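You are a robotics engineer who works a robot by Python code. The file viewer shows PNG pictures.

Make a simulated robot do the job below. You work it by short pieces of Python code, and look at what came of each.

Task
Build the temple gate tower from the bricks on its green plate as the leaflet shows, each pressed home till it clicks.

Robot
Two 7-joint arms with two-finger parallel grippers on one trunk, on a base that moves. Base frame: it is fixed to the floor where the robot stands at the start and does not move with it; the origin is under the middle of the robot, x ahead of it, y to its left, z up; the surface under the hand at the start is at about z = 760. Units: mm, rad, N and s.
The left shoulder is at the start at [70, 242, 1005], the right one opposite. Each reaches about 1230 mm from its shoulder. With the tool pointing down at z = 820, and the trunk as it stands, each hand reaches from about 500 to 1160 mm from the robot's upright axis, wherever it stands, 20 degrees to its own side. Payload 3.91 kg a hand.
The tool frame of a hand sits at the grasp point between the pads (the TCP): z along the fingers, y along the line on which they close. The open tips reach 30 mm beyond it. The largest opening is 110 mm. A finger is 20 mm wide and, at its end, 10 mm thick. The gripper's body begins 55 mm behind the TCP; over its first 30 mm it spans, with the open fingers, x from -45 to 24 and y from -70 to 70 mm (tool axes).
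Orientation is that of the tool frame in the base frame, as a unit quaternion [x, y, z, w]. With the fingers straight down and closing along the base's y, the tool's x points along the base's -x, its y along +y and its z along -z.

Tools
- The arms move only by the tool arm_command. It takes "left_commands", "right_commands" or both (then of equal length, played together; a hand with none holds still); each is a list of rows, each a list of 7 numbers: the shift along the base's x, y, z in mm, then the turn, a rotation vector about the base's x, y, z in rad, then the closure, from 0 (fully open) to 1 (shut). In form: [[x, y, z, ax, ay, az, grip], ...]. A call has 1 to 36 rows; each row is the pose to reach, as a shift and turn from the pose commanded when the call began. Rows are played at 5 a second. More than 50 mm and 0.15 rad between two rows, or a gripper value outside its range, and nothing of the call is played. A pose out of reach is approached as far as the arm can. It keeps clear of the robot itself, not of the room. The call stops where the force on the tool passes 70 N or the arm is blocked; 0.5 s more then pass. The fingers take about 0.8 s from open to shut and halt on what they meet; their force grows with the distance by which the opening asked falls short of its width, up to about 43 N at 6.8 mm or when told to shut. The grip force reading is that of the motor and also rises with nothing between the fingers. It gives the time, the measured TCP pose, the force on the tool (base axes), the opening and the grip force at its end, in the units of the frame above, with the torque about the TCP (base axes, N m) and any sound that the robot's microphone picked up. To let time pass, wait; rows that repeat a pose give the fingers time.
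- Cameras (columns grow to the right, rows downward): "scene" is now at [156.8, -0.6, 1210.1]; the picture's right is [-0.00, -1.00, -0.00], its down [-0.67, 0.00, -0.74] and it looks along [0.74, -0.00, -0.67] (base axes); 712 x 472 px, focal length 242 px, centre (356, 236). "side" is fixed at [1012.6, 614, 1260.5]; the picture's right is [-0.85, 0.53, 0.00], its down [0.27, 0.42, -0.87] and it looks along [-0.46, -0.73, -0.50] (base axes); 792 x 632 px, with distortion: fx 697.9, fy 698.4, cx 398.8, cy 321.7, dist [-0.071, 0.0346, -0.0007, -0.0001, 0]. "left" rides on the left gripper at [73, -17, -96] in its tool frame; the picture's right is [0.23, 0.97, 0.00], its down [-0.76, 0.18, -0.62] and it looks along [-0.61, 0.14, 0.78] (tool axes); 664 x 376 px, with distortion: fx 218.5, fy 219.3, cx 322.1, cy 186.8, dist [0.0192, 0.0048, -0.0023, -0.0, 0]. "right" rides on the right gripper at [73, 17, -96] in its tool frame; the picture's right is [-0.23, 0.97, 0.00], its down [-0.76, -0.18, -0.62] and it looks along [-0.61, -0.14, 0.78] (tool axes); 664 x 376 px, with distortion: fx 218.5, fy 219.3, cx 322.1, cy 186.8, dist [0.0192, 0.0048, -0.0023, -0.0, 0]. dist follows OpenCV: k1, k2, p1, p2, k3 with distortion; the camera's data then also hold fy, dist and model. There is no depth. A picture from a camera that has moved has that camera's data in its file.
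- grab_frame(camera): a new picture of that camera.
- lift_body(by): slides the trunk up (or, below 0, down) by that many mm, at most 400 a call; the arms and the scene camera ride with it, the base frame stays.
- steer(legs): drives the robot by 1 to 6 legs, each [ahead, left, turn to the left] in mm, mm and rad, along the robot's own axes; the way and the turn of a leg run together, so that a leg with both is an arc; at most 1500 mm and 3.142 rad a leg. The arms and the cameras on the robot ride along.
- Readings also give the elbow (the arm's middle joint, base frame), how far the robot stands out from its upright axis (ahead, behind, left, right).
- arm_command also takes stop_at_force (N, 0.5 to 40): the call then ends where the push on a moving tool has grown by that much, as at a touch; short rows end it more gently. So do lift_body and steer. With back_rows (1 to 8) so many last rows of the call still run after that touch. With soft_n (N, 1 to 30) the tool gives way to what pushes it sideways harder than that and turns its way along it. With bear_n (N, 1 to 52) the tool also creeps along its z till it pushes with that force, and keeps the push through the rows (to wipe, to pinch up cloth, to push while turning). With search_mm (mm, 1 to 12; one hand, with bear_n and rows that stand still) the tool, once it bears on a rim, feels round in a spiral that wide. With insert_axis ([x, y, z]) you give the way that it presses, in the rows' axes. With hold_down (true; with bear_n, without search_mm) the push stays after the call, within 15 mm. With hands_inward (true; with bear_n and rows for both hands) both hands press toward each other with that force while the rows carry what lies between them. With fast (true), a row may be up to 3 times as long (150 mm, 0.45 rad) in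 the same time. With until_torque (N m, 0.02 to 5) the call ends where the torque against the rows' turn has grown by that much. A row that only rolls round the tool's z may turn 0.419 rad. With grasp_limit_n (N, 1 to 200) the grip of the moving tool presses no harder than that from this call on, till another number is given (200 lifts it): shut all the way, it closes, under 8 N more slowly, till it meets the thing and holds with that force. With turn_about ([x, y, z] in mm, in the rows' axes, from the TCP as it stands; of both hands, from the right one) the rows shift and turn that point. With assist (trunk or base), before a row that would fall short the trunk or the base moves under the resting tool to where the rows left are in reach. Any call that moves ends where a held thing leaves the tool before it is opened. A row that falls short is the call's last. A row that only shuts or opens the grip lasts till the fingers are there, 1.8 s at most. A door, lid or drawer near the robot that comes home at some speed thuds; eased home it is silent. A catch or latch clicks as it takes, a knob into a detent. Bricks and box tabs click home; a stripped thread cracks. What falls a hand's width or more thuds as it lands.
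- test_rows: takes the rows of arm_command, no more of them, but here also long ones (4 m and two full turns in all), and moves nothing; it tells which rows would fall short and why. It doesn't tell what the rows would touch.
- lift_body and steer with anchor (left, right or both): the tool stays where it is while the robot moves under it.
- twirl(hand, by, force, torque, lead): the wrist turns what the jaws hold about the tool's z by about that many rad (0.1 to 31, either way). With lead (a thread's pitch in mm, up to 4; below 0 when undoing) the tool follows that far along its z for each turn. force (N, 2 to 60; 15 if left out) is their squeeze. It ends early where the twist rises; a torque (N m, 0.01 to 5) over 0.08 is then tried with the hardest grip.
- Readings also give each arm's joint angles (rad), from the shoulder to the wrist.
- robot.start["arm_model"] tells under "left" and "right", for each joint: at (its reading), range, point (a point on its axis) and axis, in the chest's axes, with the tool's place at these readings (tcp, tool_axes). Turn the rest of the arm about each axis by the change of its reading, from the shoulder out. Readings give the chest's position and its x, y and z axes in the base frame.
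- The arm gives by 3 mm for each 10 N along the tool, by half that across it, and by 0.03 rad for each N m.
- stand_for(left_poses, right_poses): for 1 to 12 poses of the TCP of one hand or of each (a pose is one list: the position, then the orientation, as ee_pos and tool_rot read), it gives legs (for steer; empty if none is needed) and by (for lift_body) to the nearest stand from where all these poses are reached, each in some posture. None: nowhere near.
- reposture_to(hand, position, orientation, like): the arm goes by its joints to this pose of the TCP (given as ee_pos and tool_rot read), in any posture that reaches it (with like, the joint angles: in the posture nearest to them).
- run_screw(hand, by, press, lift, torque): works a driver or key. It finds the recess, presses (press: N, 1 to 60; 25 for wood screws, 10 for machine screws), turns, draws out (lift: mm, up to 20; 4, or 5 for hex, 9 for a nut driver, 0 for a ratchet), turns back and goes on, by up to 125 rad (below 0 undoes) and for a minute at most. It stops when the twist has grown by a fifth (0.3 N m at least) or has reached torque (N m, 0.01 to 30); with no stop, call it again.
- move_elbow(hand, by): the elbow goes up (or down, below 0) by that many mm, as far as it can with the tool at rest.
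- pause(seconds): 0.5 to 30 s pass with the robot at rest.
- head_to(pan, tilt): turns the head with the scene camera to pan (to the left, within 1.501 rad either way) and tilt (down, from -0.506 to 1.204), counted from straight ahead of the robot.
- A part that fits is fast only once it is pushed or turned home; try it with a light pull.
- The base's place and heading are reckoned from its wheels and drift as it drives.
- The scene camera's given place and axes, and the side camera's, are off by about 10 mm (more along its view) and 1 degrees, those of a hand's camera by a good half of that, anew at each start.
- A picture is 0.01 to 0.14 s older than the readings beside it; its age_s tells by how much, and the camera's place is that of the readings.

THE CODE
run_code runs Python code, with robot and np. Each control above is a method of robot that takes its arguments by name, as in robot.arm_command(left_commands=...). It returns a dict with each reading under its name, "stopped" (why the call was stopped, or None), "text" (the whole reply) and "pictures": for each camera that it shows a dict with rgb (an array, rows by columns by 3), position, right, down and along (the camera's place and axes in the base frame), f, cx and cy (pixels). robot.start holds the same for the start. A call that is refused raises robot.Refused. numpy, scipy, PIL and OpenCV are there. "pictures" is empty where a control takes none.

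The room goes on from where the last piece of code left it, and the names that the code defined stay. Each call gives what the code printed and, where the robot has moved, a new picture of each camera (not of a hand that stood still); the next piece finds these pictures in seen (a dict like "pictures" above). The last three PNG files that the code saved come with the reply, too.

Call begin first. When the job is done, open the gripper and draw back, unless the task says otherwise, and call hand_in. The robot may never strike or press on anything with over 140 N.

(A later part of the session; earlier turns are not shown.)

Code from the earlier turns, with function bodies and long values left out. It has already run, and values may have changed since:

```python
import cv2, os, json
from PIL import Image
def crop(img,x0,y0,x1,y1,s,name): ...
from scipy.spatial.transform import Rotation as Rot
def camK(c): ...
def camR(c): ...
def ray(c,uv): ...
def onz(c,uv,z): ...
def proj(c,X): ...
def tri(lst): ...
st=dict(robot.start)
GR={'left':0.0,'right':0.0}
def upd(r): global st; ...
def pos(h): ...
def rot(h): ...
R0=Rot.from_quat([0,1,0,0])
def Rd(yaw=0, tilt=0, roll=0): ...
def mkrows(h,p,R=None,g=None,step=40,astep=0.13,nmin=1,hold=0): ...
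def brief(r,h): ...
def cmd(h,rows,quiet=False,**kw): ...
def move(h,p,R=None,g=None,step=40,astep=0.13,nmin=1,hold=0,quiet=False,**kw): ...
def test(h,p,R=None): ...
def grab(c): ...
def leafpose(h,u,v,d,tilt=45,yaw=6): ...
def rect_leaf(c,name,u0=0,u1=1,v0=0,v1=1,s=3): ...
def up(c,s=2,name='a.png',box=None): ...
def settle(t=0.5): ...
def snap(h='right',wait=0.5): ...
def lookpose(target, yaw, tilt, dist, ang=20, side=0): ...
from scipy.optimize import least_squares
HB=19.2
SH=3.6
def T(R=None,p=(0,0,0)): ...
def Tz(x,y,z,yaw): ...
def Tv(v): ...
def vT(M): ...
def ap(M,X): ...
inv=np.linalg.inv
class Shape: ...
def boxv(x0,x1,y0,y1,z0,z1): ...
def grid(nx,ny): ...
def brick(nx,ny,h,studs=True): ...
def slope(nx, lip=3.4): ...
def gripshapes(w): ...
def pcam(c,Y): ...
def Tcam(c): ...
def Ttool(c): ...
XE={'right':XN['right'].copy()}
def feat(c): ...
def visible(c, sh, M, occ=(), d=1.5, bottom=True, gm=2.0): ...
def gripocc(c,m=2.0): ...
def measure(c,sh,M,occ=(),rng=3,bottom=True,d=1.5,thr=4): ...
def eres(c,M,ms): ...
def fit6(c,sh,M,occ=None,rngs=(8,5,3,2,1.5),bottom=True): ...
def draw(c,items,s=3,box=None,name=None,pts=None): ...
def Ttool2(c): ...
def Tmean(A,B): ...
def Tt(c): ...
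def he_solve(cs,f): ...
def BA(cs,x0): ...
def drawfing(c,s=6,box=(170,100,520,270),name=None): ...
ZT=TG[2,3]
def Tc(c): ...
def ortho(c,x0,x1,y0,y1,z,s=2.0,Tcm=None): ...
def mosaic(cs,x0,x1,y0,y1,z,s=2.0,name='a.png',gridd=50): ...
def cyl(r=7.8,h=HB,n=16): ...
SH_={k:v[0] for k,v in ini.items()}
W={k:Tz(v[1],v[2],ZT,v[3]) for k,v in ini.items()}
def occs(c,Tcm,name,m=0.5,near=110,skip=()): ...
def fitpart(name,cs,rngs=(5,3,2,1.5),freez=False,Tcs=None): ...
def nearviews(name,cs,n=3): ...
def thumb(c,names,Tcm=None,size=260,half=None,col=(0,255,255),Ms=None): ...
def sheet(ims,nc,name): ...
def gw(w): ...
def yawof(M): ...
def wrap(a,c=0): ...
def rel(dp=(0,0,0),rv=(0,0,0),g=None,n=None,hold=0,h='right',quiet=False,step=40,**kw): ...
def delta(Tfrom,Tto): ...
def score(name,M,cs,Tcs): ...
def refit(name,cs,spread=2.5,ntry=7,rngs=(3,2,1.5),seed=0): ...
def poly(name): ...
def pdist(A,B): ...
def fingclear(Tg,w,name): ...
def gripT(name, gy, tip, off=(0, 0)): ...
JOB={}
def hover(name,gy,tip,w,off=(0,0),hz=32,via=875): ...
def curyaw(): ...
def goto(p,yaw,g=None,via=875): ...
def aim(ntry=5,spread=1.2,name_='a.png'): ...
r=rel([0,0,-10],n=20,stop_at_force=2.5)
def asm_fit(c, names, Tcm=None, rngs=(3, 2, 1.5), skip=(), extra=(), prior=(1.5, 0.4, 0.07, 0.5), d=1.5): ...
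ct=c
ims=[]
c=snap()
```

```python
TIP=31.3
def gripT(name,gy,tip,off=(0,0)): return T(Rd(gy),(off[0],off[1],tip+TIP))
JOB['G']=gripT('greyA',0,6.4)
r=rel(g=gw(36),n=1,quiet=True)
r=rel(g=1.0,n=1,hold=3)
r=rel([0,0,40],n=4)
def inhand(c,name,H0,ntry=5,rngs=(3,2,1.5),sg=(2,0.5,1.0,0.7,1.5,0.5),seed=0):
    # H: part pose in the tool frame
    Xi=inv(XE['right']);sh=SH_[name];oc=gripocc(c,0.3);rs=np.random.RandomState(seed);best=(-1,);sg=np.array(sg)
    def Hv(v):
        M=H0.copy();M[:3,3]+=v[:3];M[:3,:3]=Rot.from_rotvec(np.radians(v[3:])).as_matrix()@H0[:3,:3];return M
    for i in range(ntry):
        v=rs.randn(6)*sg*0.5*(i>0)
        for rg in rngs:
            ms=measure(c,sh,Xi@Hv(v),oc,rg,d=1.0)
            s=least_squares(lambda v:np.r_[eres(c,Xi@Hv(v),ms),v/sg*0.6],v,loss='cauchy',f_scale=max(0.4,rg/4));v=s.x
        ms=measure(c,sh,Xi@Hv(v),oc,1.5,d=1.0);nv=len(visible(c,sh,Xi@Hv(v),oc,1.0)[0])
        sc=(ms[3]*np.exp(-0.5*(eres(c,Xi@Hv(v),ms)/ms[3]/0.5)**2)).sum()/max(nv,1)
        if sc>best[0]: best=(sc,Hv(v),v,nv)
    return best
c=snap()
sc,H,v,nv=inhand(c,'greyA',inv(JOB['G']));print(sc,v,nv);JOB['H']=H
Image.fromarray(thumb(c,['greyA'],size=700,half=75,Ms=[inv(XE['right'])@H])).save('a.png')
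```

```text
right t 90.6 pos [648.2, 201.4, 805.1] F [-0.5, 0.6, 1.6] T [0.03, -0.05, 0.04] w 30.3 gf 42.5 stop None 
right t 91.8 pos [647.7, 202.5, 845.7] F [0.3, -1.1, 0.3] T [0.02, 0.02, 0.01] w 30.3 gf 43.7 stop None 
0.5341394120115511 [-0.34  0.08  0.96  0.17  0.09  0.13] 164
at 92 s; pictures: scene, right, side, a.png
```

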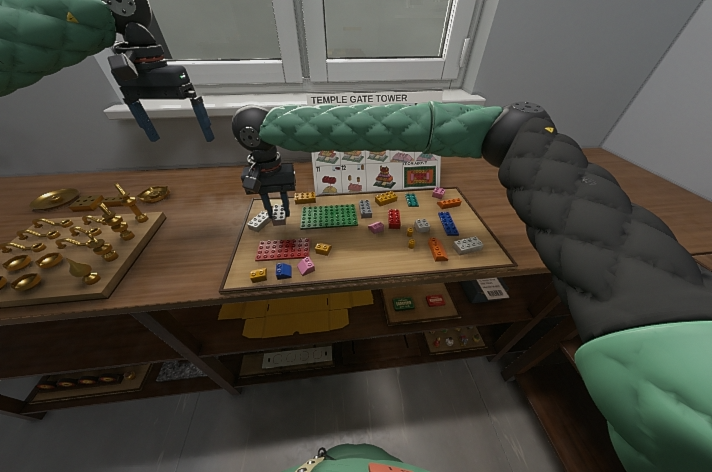

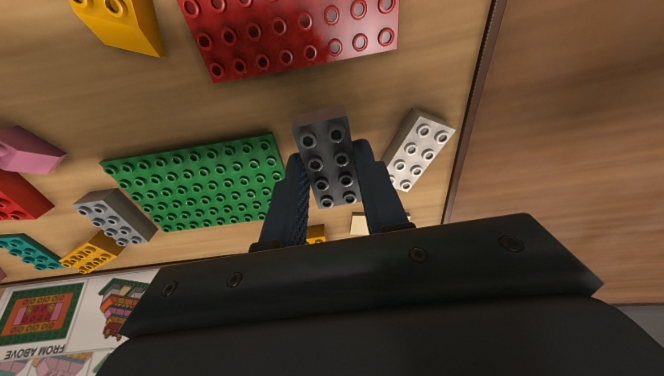

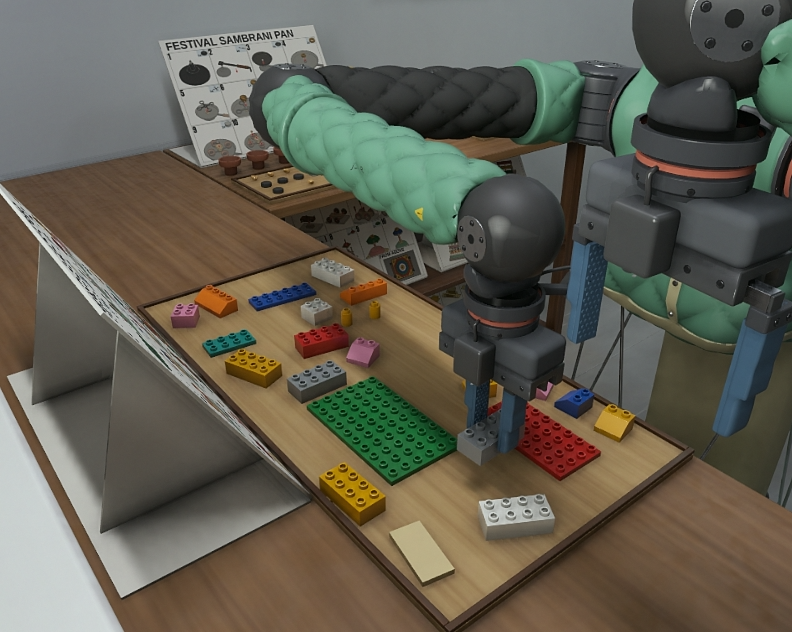

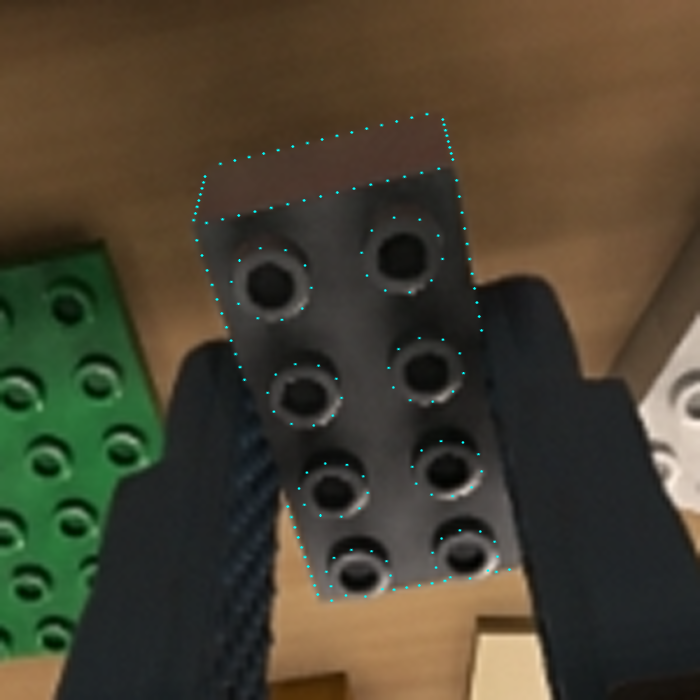

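```python
TGT={'greyA':(0,48,6.4,0),'greyB':(0,-48,6.4,0),'tile':(0,0,6.4,0),'whiteA':(0,48,25.6,0),'whiteB':(0,-48,25.6,0),'redP':(0,0,44.8,90),
'yelA':(0,16,51.2,0),'yelB':(0,-16,51.2,0),'orA':(0,48,51.2,0),'orB':(0,-48,51.2,180),'blueP':(0,0,70.4,90),'pink':(0,0,76.8,0),'pinkA':(0,32,76.8,0),'pinkB':(0,-32,76.8,180),
'teal':(0,0,96,90),'ysA':(0,16,102.4,0),'ysB':(0,-16,102.4,180),'red':(0,0,121.6,90),'rndA':(-8,24,140.8,0),'rndB':(-8,-24,140.8,0)}
BUILT=['green']
def seat(name): return W['green']@Tz(*TGT[name])
def asm_fit(c,names,Tcm=None,rngs=(2.5,1.5,1.2),skip=(),extra=(),prior=(1.5,0.6,0.08,0.6),d=2.0,ntry=5,spread=1.0):
    T0=(Tc(c) if Tcm is None else Tcm).copy();rs=np.random.RandomState(1);ctr=W['green'][:3,3]
    def cam(v):
        M=T0.copy();M[:3,3]+=v[:3];M[:3,:3]=Rot.from_rotvec(np.radians(v[3:])).as_matrix()@T0[:3,:3];return M
    sg=np.array([prior[0],prior[0],prior[1],prior[2],prior[2],prior[3]]);best=(-1,)
    def meas(v,rg):
        t=cam(v);return [measure(c,SH_[n],inv(t)@W[n],occs(c,t,n,skip=skip,near=130)+list(extra),rg,d=d) for n in names]
    for i in range(ntry):
        v=np.zeros(6)
        if i: v[:2]=spread*1.3*np.array([np.cos(i*2*np.pi/(ntry-1)+.6),np.sin(i*2*np.pi/(ntry-1)+.6)])
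        for rg in rngs:
            mss=meas(v,rg)
            def f(v):
                ti=inv(cam(v));return np.concatenate([eres(c,ti@W[n],ms) for n,ms in zip(names,mss) if len(ms[0])]+[np.repeat(v/sg*0.3,16)])
            s=least_squares(f,v,loss='cauchy',f_scale=max(0.4,rg/4));v=s.x
        mss=meas(v,1.5);ti=inv(cam(v))
        sc=sum((ms[3]*np.exp(-0.5*(eres(c,ti@W[n],ms)/ms[3]/0.5)**2)).sum() for n,ms in zip(names,mss) if len(ms[0]))
        if sc>best[0]: best=(sc,cam(v),v,sum(len(m[0]) for m in mss))
    return best
def carry(hz=14,via=None):
    name=JOB['name'];Tg=seat(name)@inv(JOB['H'])
    top=max([ap(W[k],SH_[k].v)[:,2].max() for k in BUILT])+SH
    via=max(top,ZT+HB+SH)+22+(Tg[2,3]-seat(name)[2,3])
    yaw=wrap(yawof(Tg[:3,:3]@R0.inv().as_matrix()),60);print('place yaw',yaw,'via',via)
    goto(Tg[:3,3]+[0,0,hz],yaw,None,via)
def sight(refH=True,png='a.png',spread=1.0,half=115):
    name=JOB['name'];c=snap();JOB['c']=c
    if refH:
        sc,H,v,nv=inhand(c,name,JOB['H'],ntry=3,rngs=(2,1.5),sg=(1,0.5,1,0.7,1.5,0.5));JOB['H']=H
        print('in hand',vT(JOB['G']@H),round(sc,2),nv)
    Mh=inv(XE['right'])@JOB['H']
    sc,t,v,n=asm_fit(c,BUILT,skip=(name,),extra=[(SH_[name],Mh,1.0)],spread=spread)
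    Ttool_=t@inv(XE['right']);cur=Ttool_@JOB['H'];JOB['cur']=cur;JOB['Tv']=Ttool_;JOB['tc']=t
    e=vT(inv(seat(name))@cur)
    print('cam corr',v,round(sc/n,2),n,'| part vs seat',e,'F',st['right_force'])
    if png:
        uv=pcam(c,ap(Mh,[[0,0,0]]))[0]
        im=draw(c,[(SH_[k],inv(t)@W[k],(255,0,255)) for k in BUILT[-4:]]+[(SH_[name],Mh,(0,255,255))],4,(uv[0]-half*1.4,uv[1]-half*1.1,uv[0]+half*1.4,uv[1]+half*0.7),png)
    return e
def toseat(hz,tilt=True,**kw):
    name=JOB['name'];Tg=seat(name)@Tz(0,0,hz,0)@inv(JOB['H'])
    dp,rv=delta(JOB['Tv'],Tg)
    if not tilt:
        rv[:2]=0;dp=(seat(name)@Tz(0,0,hz,0))[:3,3]-JOB['cur'][:3,3]
    return rel(dp,rv,n=max(2,int(np.linalg.norm(dp)/3)+1),**kw)
carry()
e=sight()
```

```text
place yaw 6.246176138162227 via 850.0587352789455
in hand [-0.07  0.2  -0.38 -0.1   0.57 -0.15] 0.65 165
cam corr [ 0.86 -0.9  -0.09 -0.    0.    0.11] 0.58 194 | part vs seat [ 0.38  0.51 14.7  -0.01  0.66  0.34] F [-0.3, -0.5, -0.8]
at 95 s; pictures: scene, right, side, a.png
```

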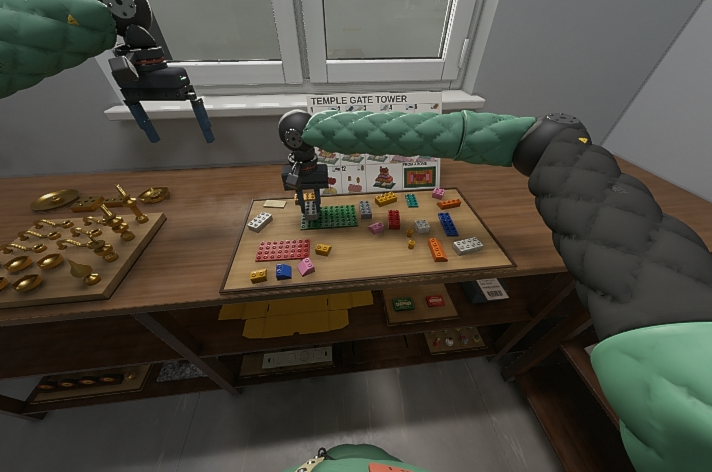

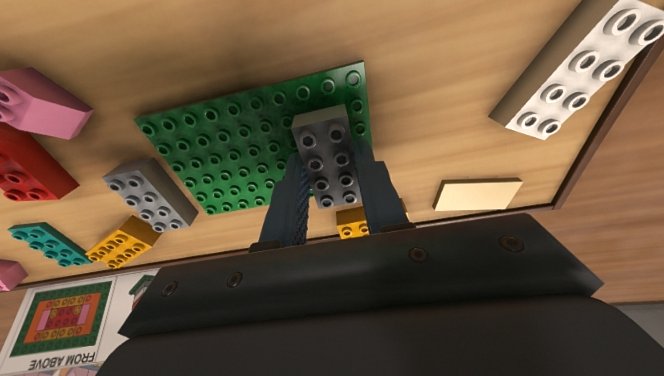

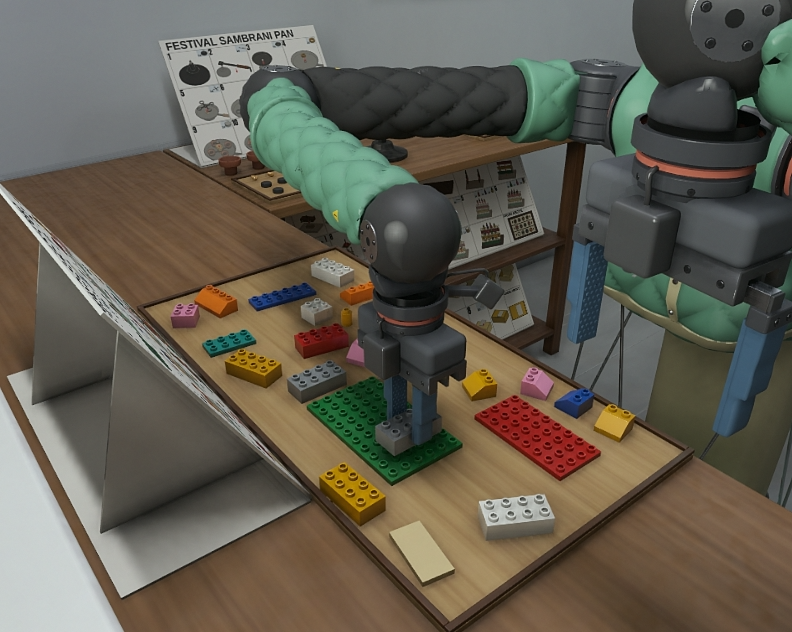

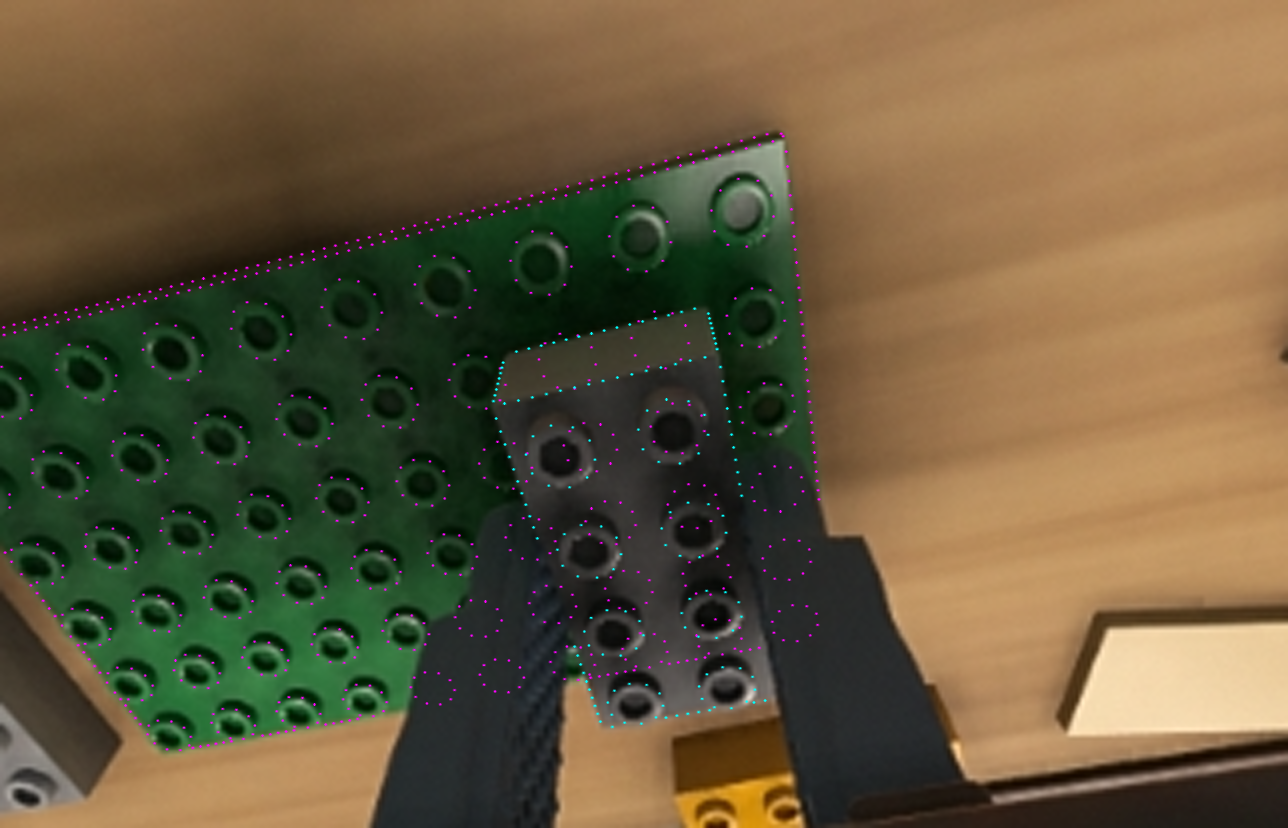

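```python
toseat(6,tilt=False)
e=sight(png=None)
r=toseat(5,tilt=False)
e=sight(png=None)
r=rel([0,0,-8],n=12,stop_at_force=4)
e=sight()
```

```text
right t 96.3 pos [694.6, 128.1, 816.9] F [0.5, -0.1, -0.3] T [-0.02, 0.0, 0.02] w 30.3 gf 43.3 stop None 
in hand [-0.13  0.16 -0.33 -0.17  0.69 -0.21] 0.58 165
cam corr [ 0.63 -0.97  0.14 -0.01 -0.    0.3 ] 0.62 180 | part vs seat [-0.08 -0.08  6.29 -0.03  0.8   0.26] F [0.5, -0.3, -0.3]
right t 97.5 pos [696.9, 128.4, 816.6] F [0.4, -0.3, 0.8] T [0.03, 0.04, 0.0] w 30.3 gf 43.5 stop None 
in hand [-0.12  0.16 -0.34 -0.2   0.72 -0.2 ] 0.57 165
cam corr [-0.13  0.45 -0.59  0.02  0.01  0.07] 0.6 184 | part vs seat [-0.21  0.56  4.89 -0.19  0.97 -0.2 ] F [0.1, 0.1, 0.5]
right t 99.6 pos [697.0, 128.3, 815.8] F [0.6, 0.4, -0.2] T [0.06, 0.02, 0.03] w 30.3 gf 43.2 stop stopped in row 5 (right hand): the force on the tool changed by as much as was asked; the commanded pose now lies on the row's line, as far along as the tool got 
in hand [-0.11  0.13 -0.37 -0.26  0.73 -0.24] 0.57 165
cam corr [-0.2  -1.17 -1.05  0.    0.01  0.25] 0.62 182 | part vs seat [-0.3  -0.    3.91 -0.2   0.97 -0.05] F [-0.7, -0.1, -1.0]
at 100 s; pictures: scene, right, side, a.png
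```

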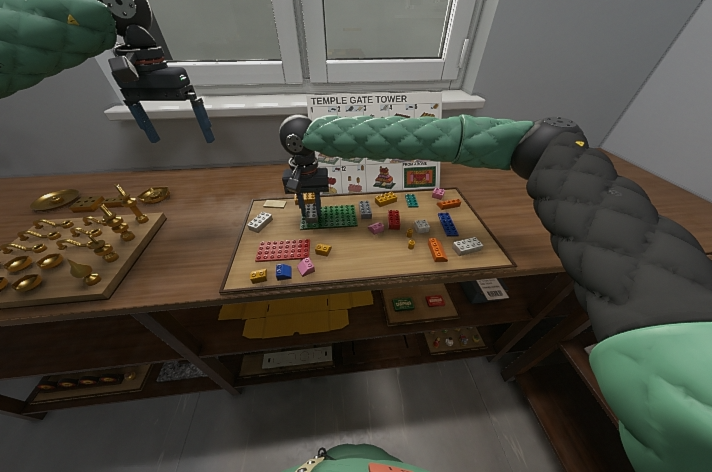

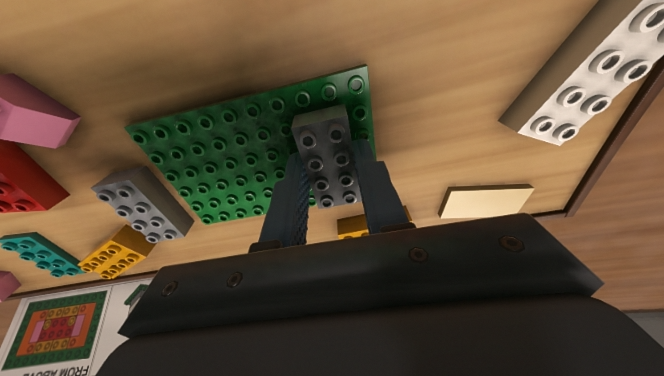

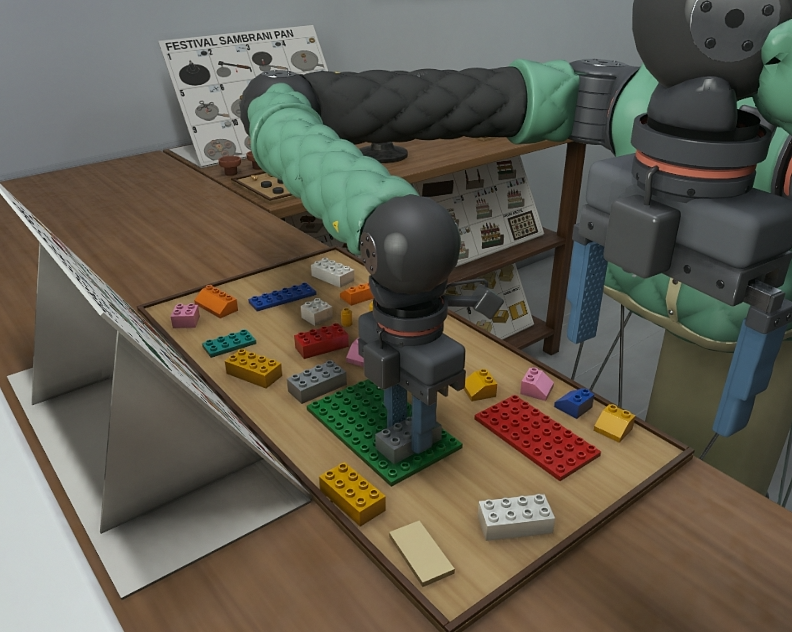

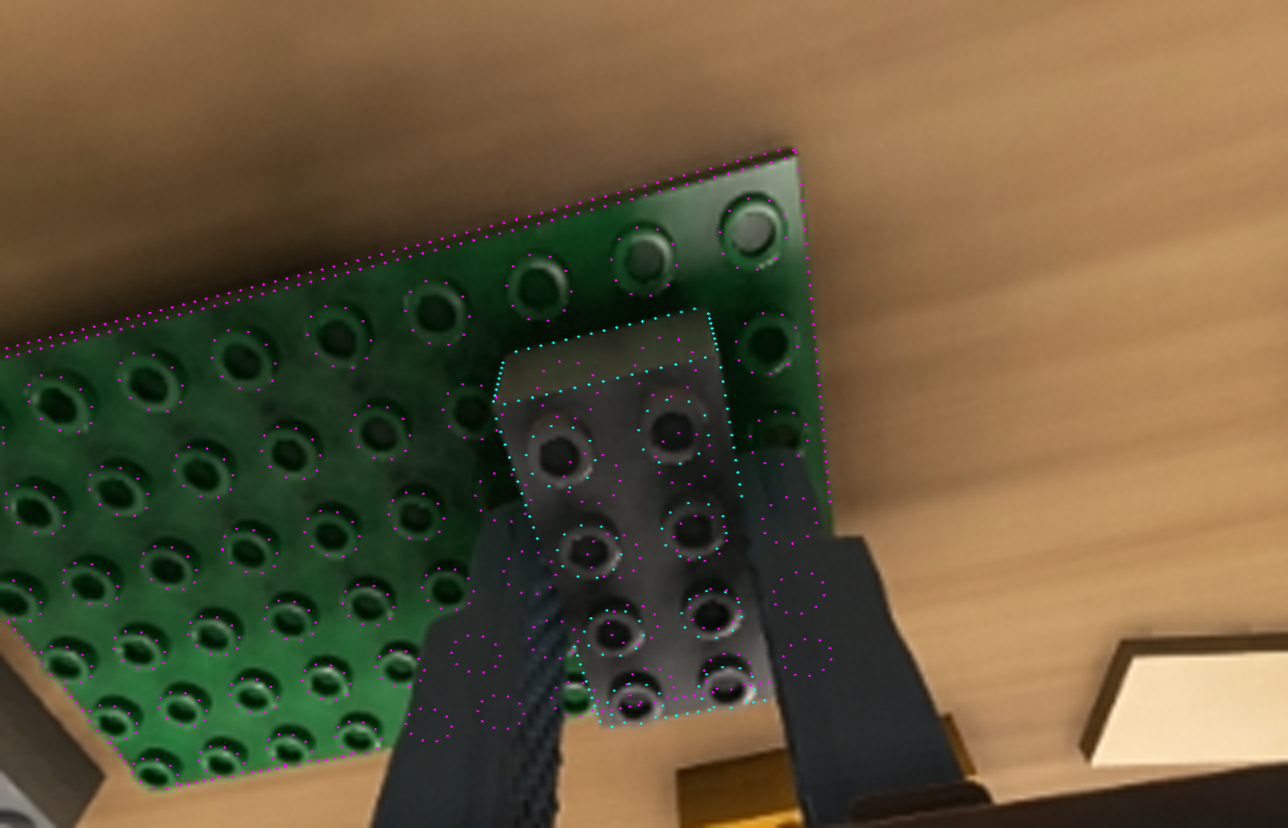

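```python
def press(f,n=10,**kw):
    r=cmd('right',[[0,0,0,0,0,0,GR['right']]]*n,bear_n=f,**kw); return r
r=press(25)
print(r['text'])
e=sight()
```

```text
right t 102.3 pos [697.2, 128.9, 810.7] F [-2.5, -2.6, 23.7] T [-0.12, -0.05, 0.0] w 30.3 gf 43.2 stop None SOUND ['click']
time: 102.3
left_ee_pos: [677.9, 380.2, 1029.5]
left_tool_rot: [0.0, 1.0, 0.001, -0.001]
left_force: [-0.4, -0.6, 0.3]
left_mean force: [0.13, 0.07, 0.23]
left_torque: [-0.03, 0.01, 0.01]
left_grip_width: 110.0
left_grip_force: 0.0
left_joint angles: [1.843, 1.112, -1.442, 1.922, -1.326, 1.873, -2.288]
left_elbow: [330.2, 711.8, 1069.4]
right_ee_pos: [697.2, 128.9, 810.7]
right_tool_rot: [-0.052, 0.999, 0.0, 0.001]
right_force: [-2.5, -2.6, 23.7]
right_mean force: [-1.61, -1.0, 20.5]
right_torque: [-0.12, -0.05, 0.0]
right_grip_width: 30.3
right_grip_force: 43.2
right_joint angles: [1.618, 0.298, -1.595, 1.761, 1.604, -1.548, 1.356]
right_elbow: [598.8, -366.6, 1014.6]
right joints allow a turn about the tool's z of: [1.571, -4.189]
trunk travel left (down, up): [-437.0, 503.0]
robot x, y, heading: [0.6, -0.2, 0.002]
stands out: [744.0, 270.0, 801.0, 430.0]
chest position: [7.2, 2.0, 989.0]
chest axes: [[1.0, 0.0, -0.0074], [0.0, 1.0, -0.0029], [0.0074, 0.0029, 1.0]]
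head pan, tilt: [-0.002, 0.731]
heard: click
in hand [-0.14  0.13 -0.31 -0.31  0.8  -0.2 ] 0.5 165
cam corr [-1.05 -0.96  0.19 -0.02  0.    0.3 ] 0.6 179 | part vs seat [-0.27  0.    0.4  -0.3   0.69 -0.03] F [-2.6, -1.9, 24.3]
at 103 s; pictures: scene, right, side, a.png
```

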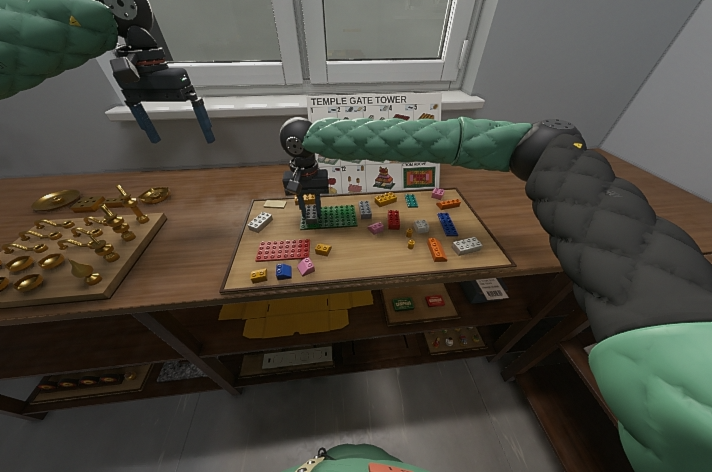

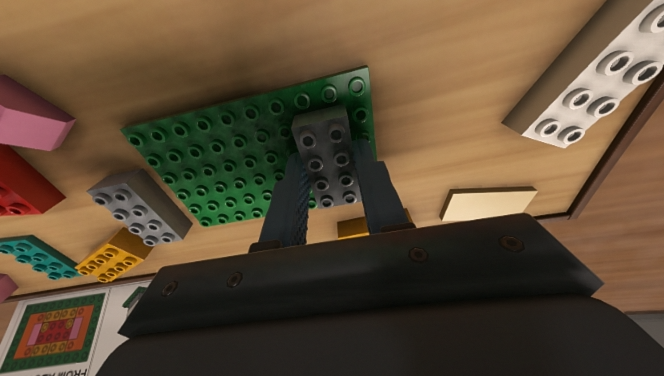

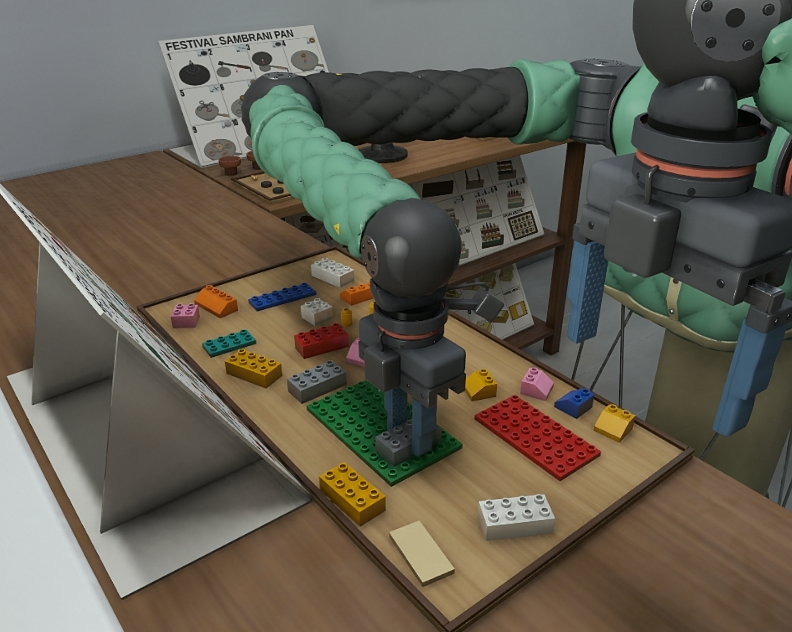

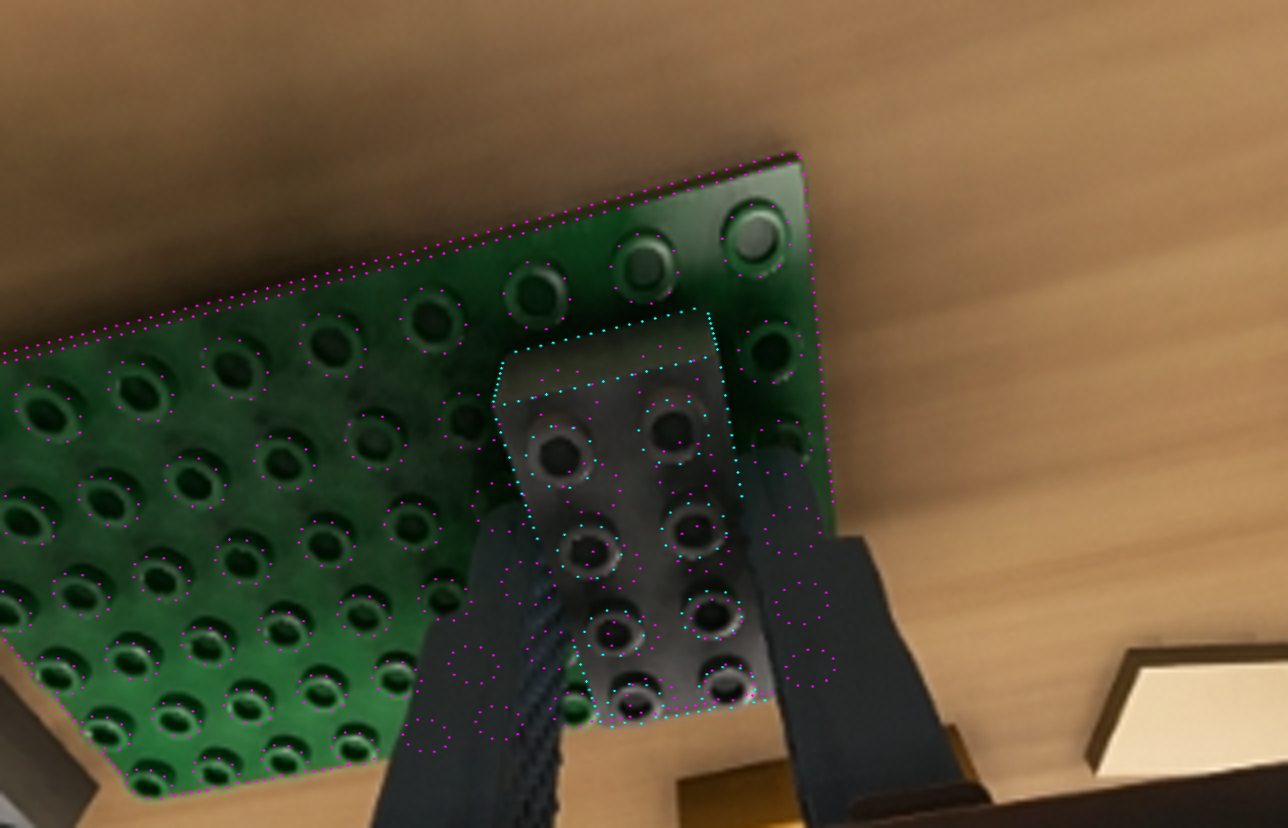

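```python
def unload():
    for i in range(4):
        f=st['right_force'][2] if 'right_mean force' not in st else None
        r=settle(0.5);f=r.get('right_mean force',r['right_force'])[2]
        if f<3.0: break
        rel([0,0,min(12,(f-1)/2.9)],n=2,quiet=True)
    print('unloaded',round(f,1))
def release(extra=9,up_=35):
    name=JOB['name'];unload();w=st['right_grip_width']
    rel(g=gw(min(110,w+extra)),n=1,hold=1,quiet=True)
    r=rel([0,0,up_],n=5,stop_at_force=None) if False else rel([0,0,up_],n=5)
    W[name]=seat(name)
    if name not in BUILT: BUILT.append(name)
release()
hover('greyB',0,7,44)
aim()
```

```text
unloaded 1.7
right t 108.9 pos [696.4, 130.3, 845.9] F [0.5, -0.6, 0.7] T [0.02, 0.03, -0.02] w 39.3 gf 0.1 stop None 
tool yaw 6.1250863055547455 clear [(-5.5, 'green'), (17.1, 'yelB'), (31.7, 'red')]
fit shift [ 0.29  0.86 -0.05] score 0.49 to go [ -0.79   0.83 -32.73] [-0.05 -0.08  0.02] w 44.3
at 112 s; pictures: scene, right, side, a.png
```

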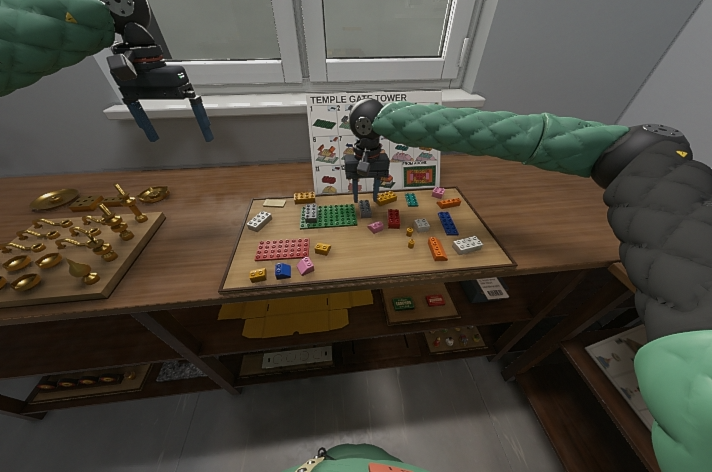

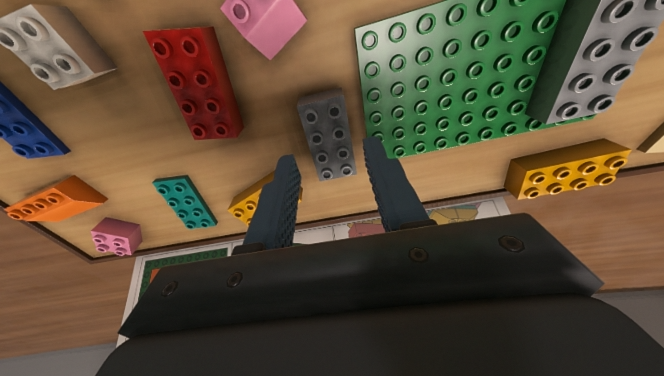

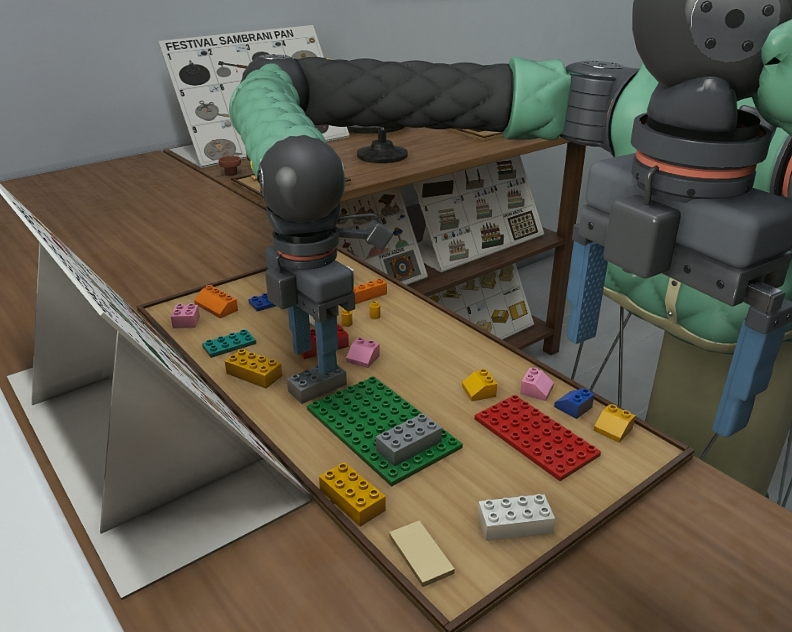

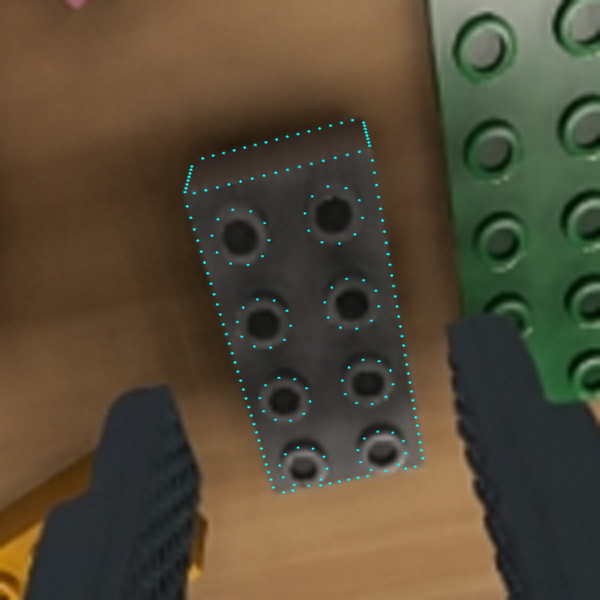

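```python
def pick(lift=40,g=1.0,dz=0,pre=None,**kw):
    name=JOB['name'];dp=JOB['dp'].copy();rv=JOB['rv']
    rel([dp[0],dp[1],-8],rv,n=2,quiet=True)
    r=rel([0,0,dp[2]+8+dz],n=6,stop_at_force=5,quiet=True)
    if r['stopped']: print('STOPPED on the way down'); return False
    return grip(lift,g,**kw)
def grip(lift=40,g=1.0,**kw):
    name=JOB['name']
    r=rel(g=g,n=1,hold=3,**kw)
    r=rel([0,0,lift],n=5,quiet=True)
    c=snap();JOB['c']=c
    sc,H,v,nv=inhand(c,name,inv(JOB['G']),sg=(2,0.5,1.0,0.4,0.5,0.5));JOB['H']=H
    print('held',vT(JOB['G']@H),round(sc,2),nv,'w',c['w'],'gf',st['right_grip_force'])
    Image.fromarray(thumb(c,[name],size=600,half=85,Ms=[inv(XE['right'])@H])).save('h.png')
    return True
def inhand_soft(c,name):
    # refit the held part, with the prior at square in the hand
    H0=JOB['H'].copy();H0[:3,:3]=inv(JOB['G'])[:3,:3]
    return inhand(c,name,H0,ntry=3,rngs=(2,1.5),sg=(1,0.5,1,0.3,0.4,0.4))
def sight(refH=True,png='a.png',spread=1.0,half=115):
    name=JOB['name'];c=snap();JOB['c']=c;s_=''
    if refH:
        sc,H,v,nv=inhand_soft(c,name);JOB['H']=H
        s_='hand %s %.2f %d | '%(vT(JOB['G']@H),sc,nv)
    Mh=inv(XE['right'])@JOB['H']
    sc,t,v,n=asm_fit(c,BUILT,skip=(name,),extra=[(SH_[name],Mh,1.0)],spread=spread)
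    Ttool_=t@inv(XE['right']);cur=Ttool_@JOB['H'];JOB['cur']=cur;JOB['Tv']=Ttool_;JOB['tc']=t
    e=vT(inv(seat(name))@cur)
    print(s_+'cam',v[[0,1,2,5]],round(sc/n,2),n,'| VS SEAT',e,'F',st['right_force'])
    if png:
        uv=pcam(c,ap(Mh,[[0,0,0]]))[0]
        im=drawasm(c,t,BUILT,[(SH_[name],Mh,1.0)],(uv[0]-half*1.4,uv[1]-half*1.1,uv[0]+half*1.4,uv[1]+half*0.7),3.5,png,held=(SH_[name],Mh),skip=(name,))
    return e
def drawasm(c,t,names,extra=(),box=None,s=3.5,png=None,held=None,skip=()):
    H,Wd=c['rgb'].shape[:2];box=box or (0,0,Wd,H)
    box=(max(0,int(box[0])),max(0,int(box[1])),min(Wd,int(box[2])),min(H,int(box[3])))
    im=up(c,s,None,box).copy();f=lambda uv:((uv-box[:2]+0.5)*s-0.5)
    L_=[(SH_[k],inv(t)@W[k],occs(c,t,k,skip=skip,near=130)+list(extra),(255,0,255)) for k in names]
    if held: L_.append((held[0],held[1],gripocc(c,0.3),(0,255,255)))
    for sh,M,oc,col in L_:
        P_=visible(c,sh,M,oc,2.5)[0]
        if len(P_):
            for u in f(pcam(c,ap(M,P_))): cv2.circle(im,(int(u[0]*16),int(u[1]*16)),12,col,-1,cv2.LINE_AA,4)
    if png: Image.fromarray(im).save(png)
    return im
def align(hz=5.5,tol=0.35,nmax=4):
    for i in range(nmax):
        toseat(hz,tilt=False,quiet=True)
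        e=sight()
        if np.hypot(e[0],e[1])<tol and abs(e[5])<0.35: break
    return e
def touch(d=8,f=4):
    r=rel([0,0,-d],n=int(d*1.5),stop_at_force=f,quiet=True) 
    return r
JOB['G']=gripT('greyB',0,8.5)
rel(g=gw(38),n=1,hold=1,quiet=True)
aim(name_=None)
if pick():
    carry();sight();align()
```

```text
fit shift [ 0.29 -0.3   0.03] score 0.53 to go [ -0.89   0.04 -30.51] [-0.03 -0.12  0.04] w 38.4
right t 117.1 pos [728.9, -26.1, 806.8] F [-0.5, 0.0, -0.3] T [0.02, 0.0, 0.03] w 30.2 gf 43.0 stop None 
held [-0.33  0.1   0.06 -0.08  0.19  0.02] 0.6 164 w 30.2 gf 42.6
place yaw 6.099440236171219 via 857.5377570310832
hand [-0.72  0.23  0.65  0.01  0.55 -0.05] 0.68 164 | cam [ 0.86 -0.72 -1.05  0.15] 0.69 350 | VS SEAT [-0.27 -1.82 14.64  0.23  0.38 -0.03] F [-0.3, 0.1, -0.9]
hand [-0.78  0.22  0.78  0.05  0.65 -0.11] 0.65 164 | cam [ 1.13 -0.8  -0.67  0.13] 0.66 328 | VS SEAT [-0.34 -0.18  6.    0.3   0.48 -0.05] F [-0.2, -0.8, -0.2]
hand [-0.79  0.23  0.79  0.04  0.69 -0.12] 0.64 164 | cam [-0.46 -1.01 -0.29  0.17] 0.67 320 | VS SEAT [ 0.56 -0.48  5.48  0.29  0.48 -0.07] F [0.6, 0.0, 0.2]
hand [-0.8   0.25  0.81  0.04  0.69 -0.06] 0.64 164 | cam [ 0.14 -0.9  -0.66  0.05] 0.66 326 | VS SEAT [-0.51  0.29  5.48  0.19  0.64  0.48] F [-0.1, 0.1, 0.1]
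hand [-0.78  0.24  0.78  0.05  0.64 -0.07] 0.63 164 | cam [ 1.2  -0.74 -0.35  0.07] 0.65 327 | VS SEAT [ 0.38  0.79  5.54  0.11  0.61 -0.04] F [0.3, -0.1, -0.6]
at 127 s; pictures: scene, right, side, h.png, a.png
```

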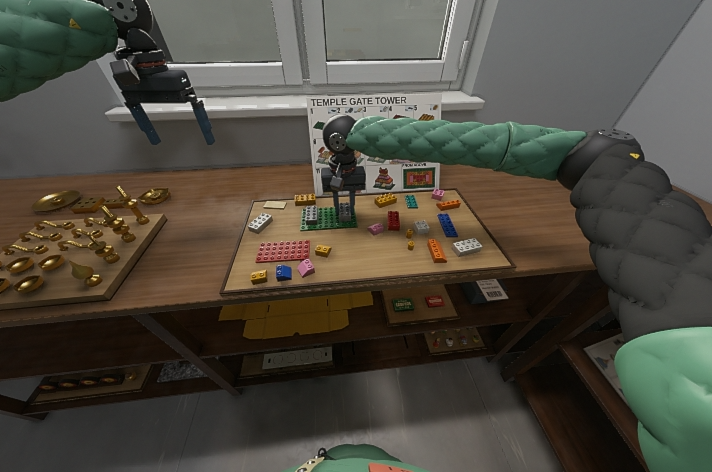

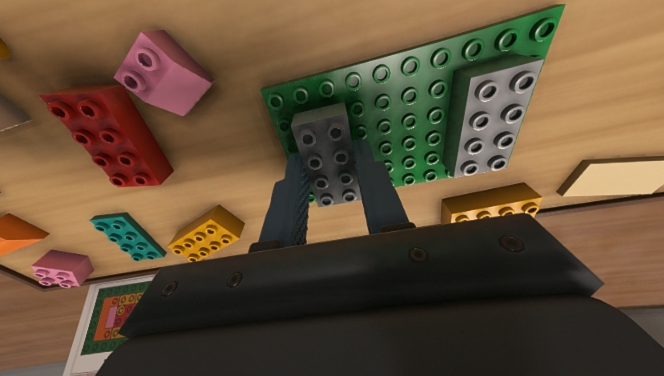

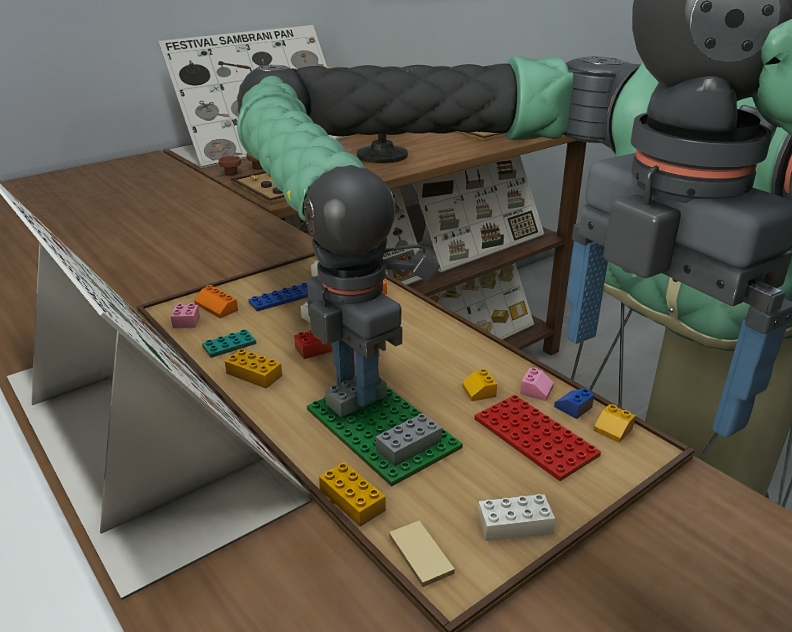

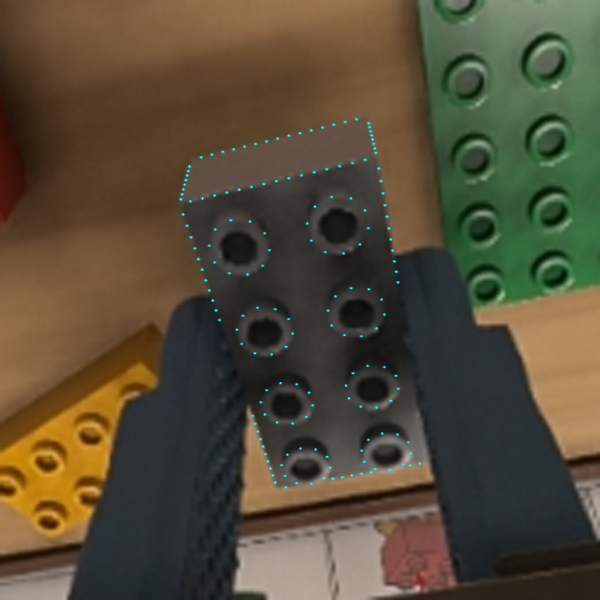

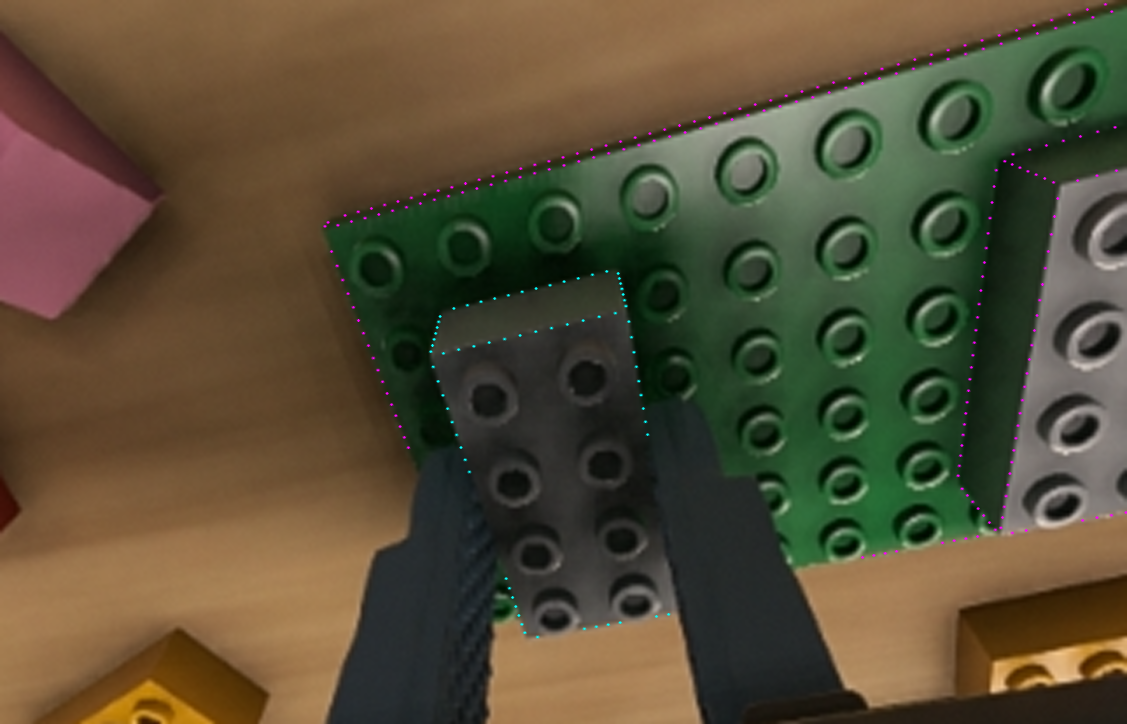

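```python
e=vT(inv(seat('greyB'))@JOB['cur'])
d=(seat('greyB')[:3,3]-JOB['cur'][:3,3])*0.6
rel([d[0],d[1],-1],n=2,quiet=True)
touch(6)
e=sight(png=None)
if np.hypot(e[0],e[1])<1.1:
    r=press(25)
    e=sight()
```

```text
right t 128.9 pos [706.6, 33.7, 815.9] F [0.0, 0.6, 1.9] T [0.03, -0.03, 0.04] w 30.2 gf 43.5 stop stopped in row 4 (right hand): the force on the tool changed by as much as was asked; the commanded pose now lies on the row's line, as far along as the tool got 
hand [-0.78  0.23  0.81  0.02  0.68 -0.07] 0.61 164 | cam [ 0.43 -0.93 -0.66  0.  ] 0.67 327 | VS SEAT [-0.24 -0.29  3.56  0.15  0.63 -0.1 ] F [0.8, 1.3, 1.8]
right t 131.6 pos [706.7, 33.4, 812.4] F [-2.3, 1.0, 22.8] T [-0.26, -0.03, 0.05] w 30.2 gf 42.9 stop None SOUND ['click']
hand [-0.74  0.18  0.71  0.01  0.63 -0.14] 0.57 164 | cam [-0.26 -1.11 -0.68  0.04] 0.69 317 | VS SEAT [-0.15 -0.28 -0.05  0.19  0.39 -0.15] F [-0.7, 0.4, 22.7]
at 132 s; pictures: scene, right, side, a.png
```

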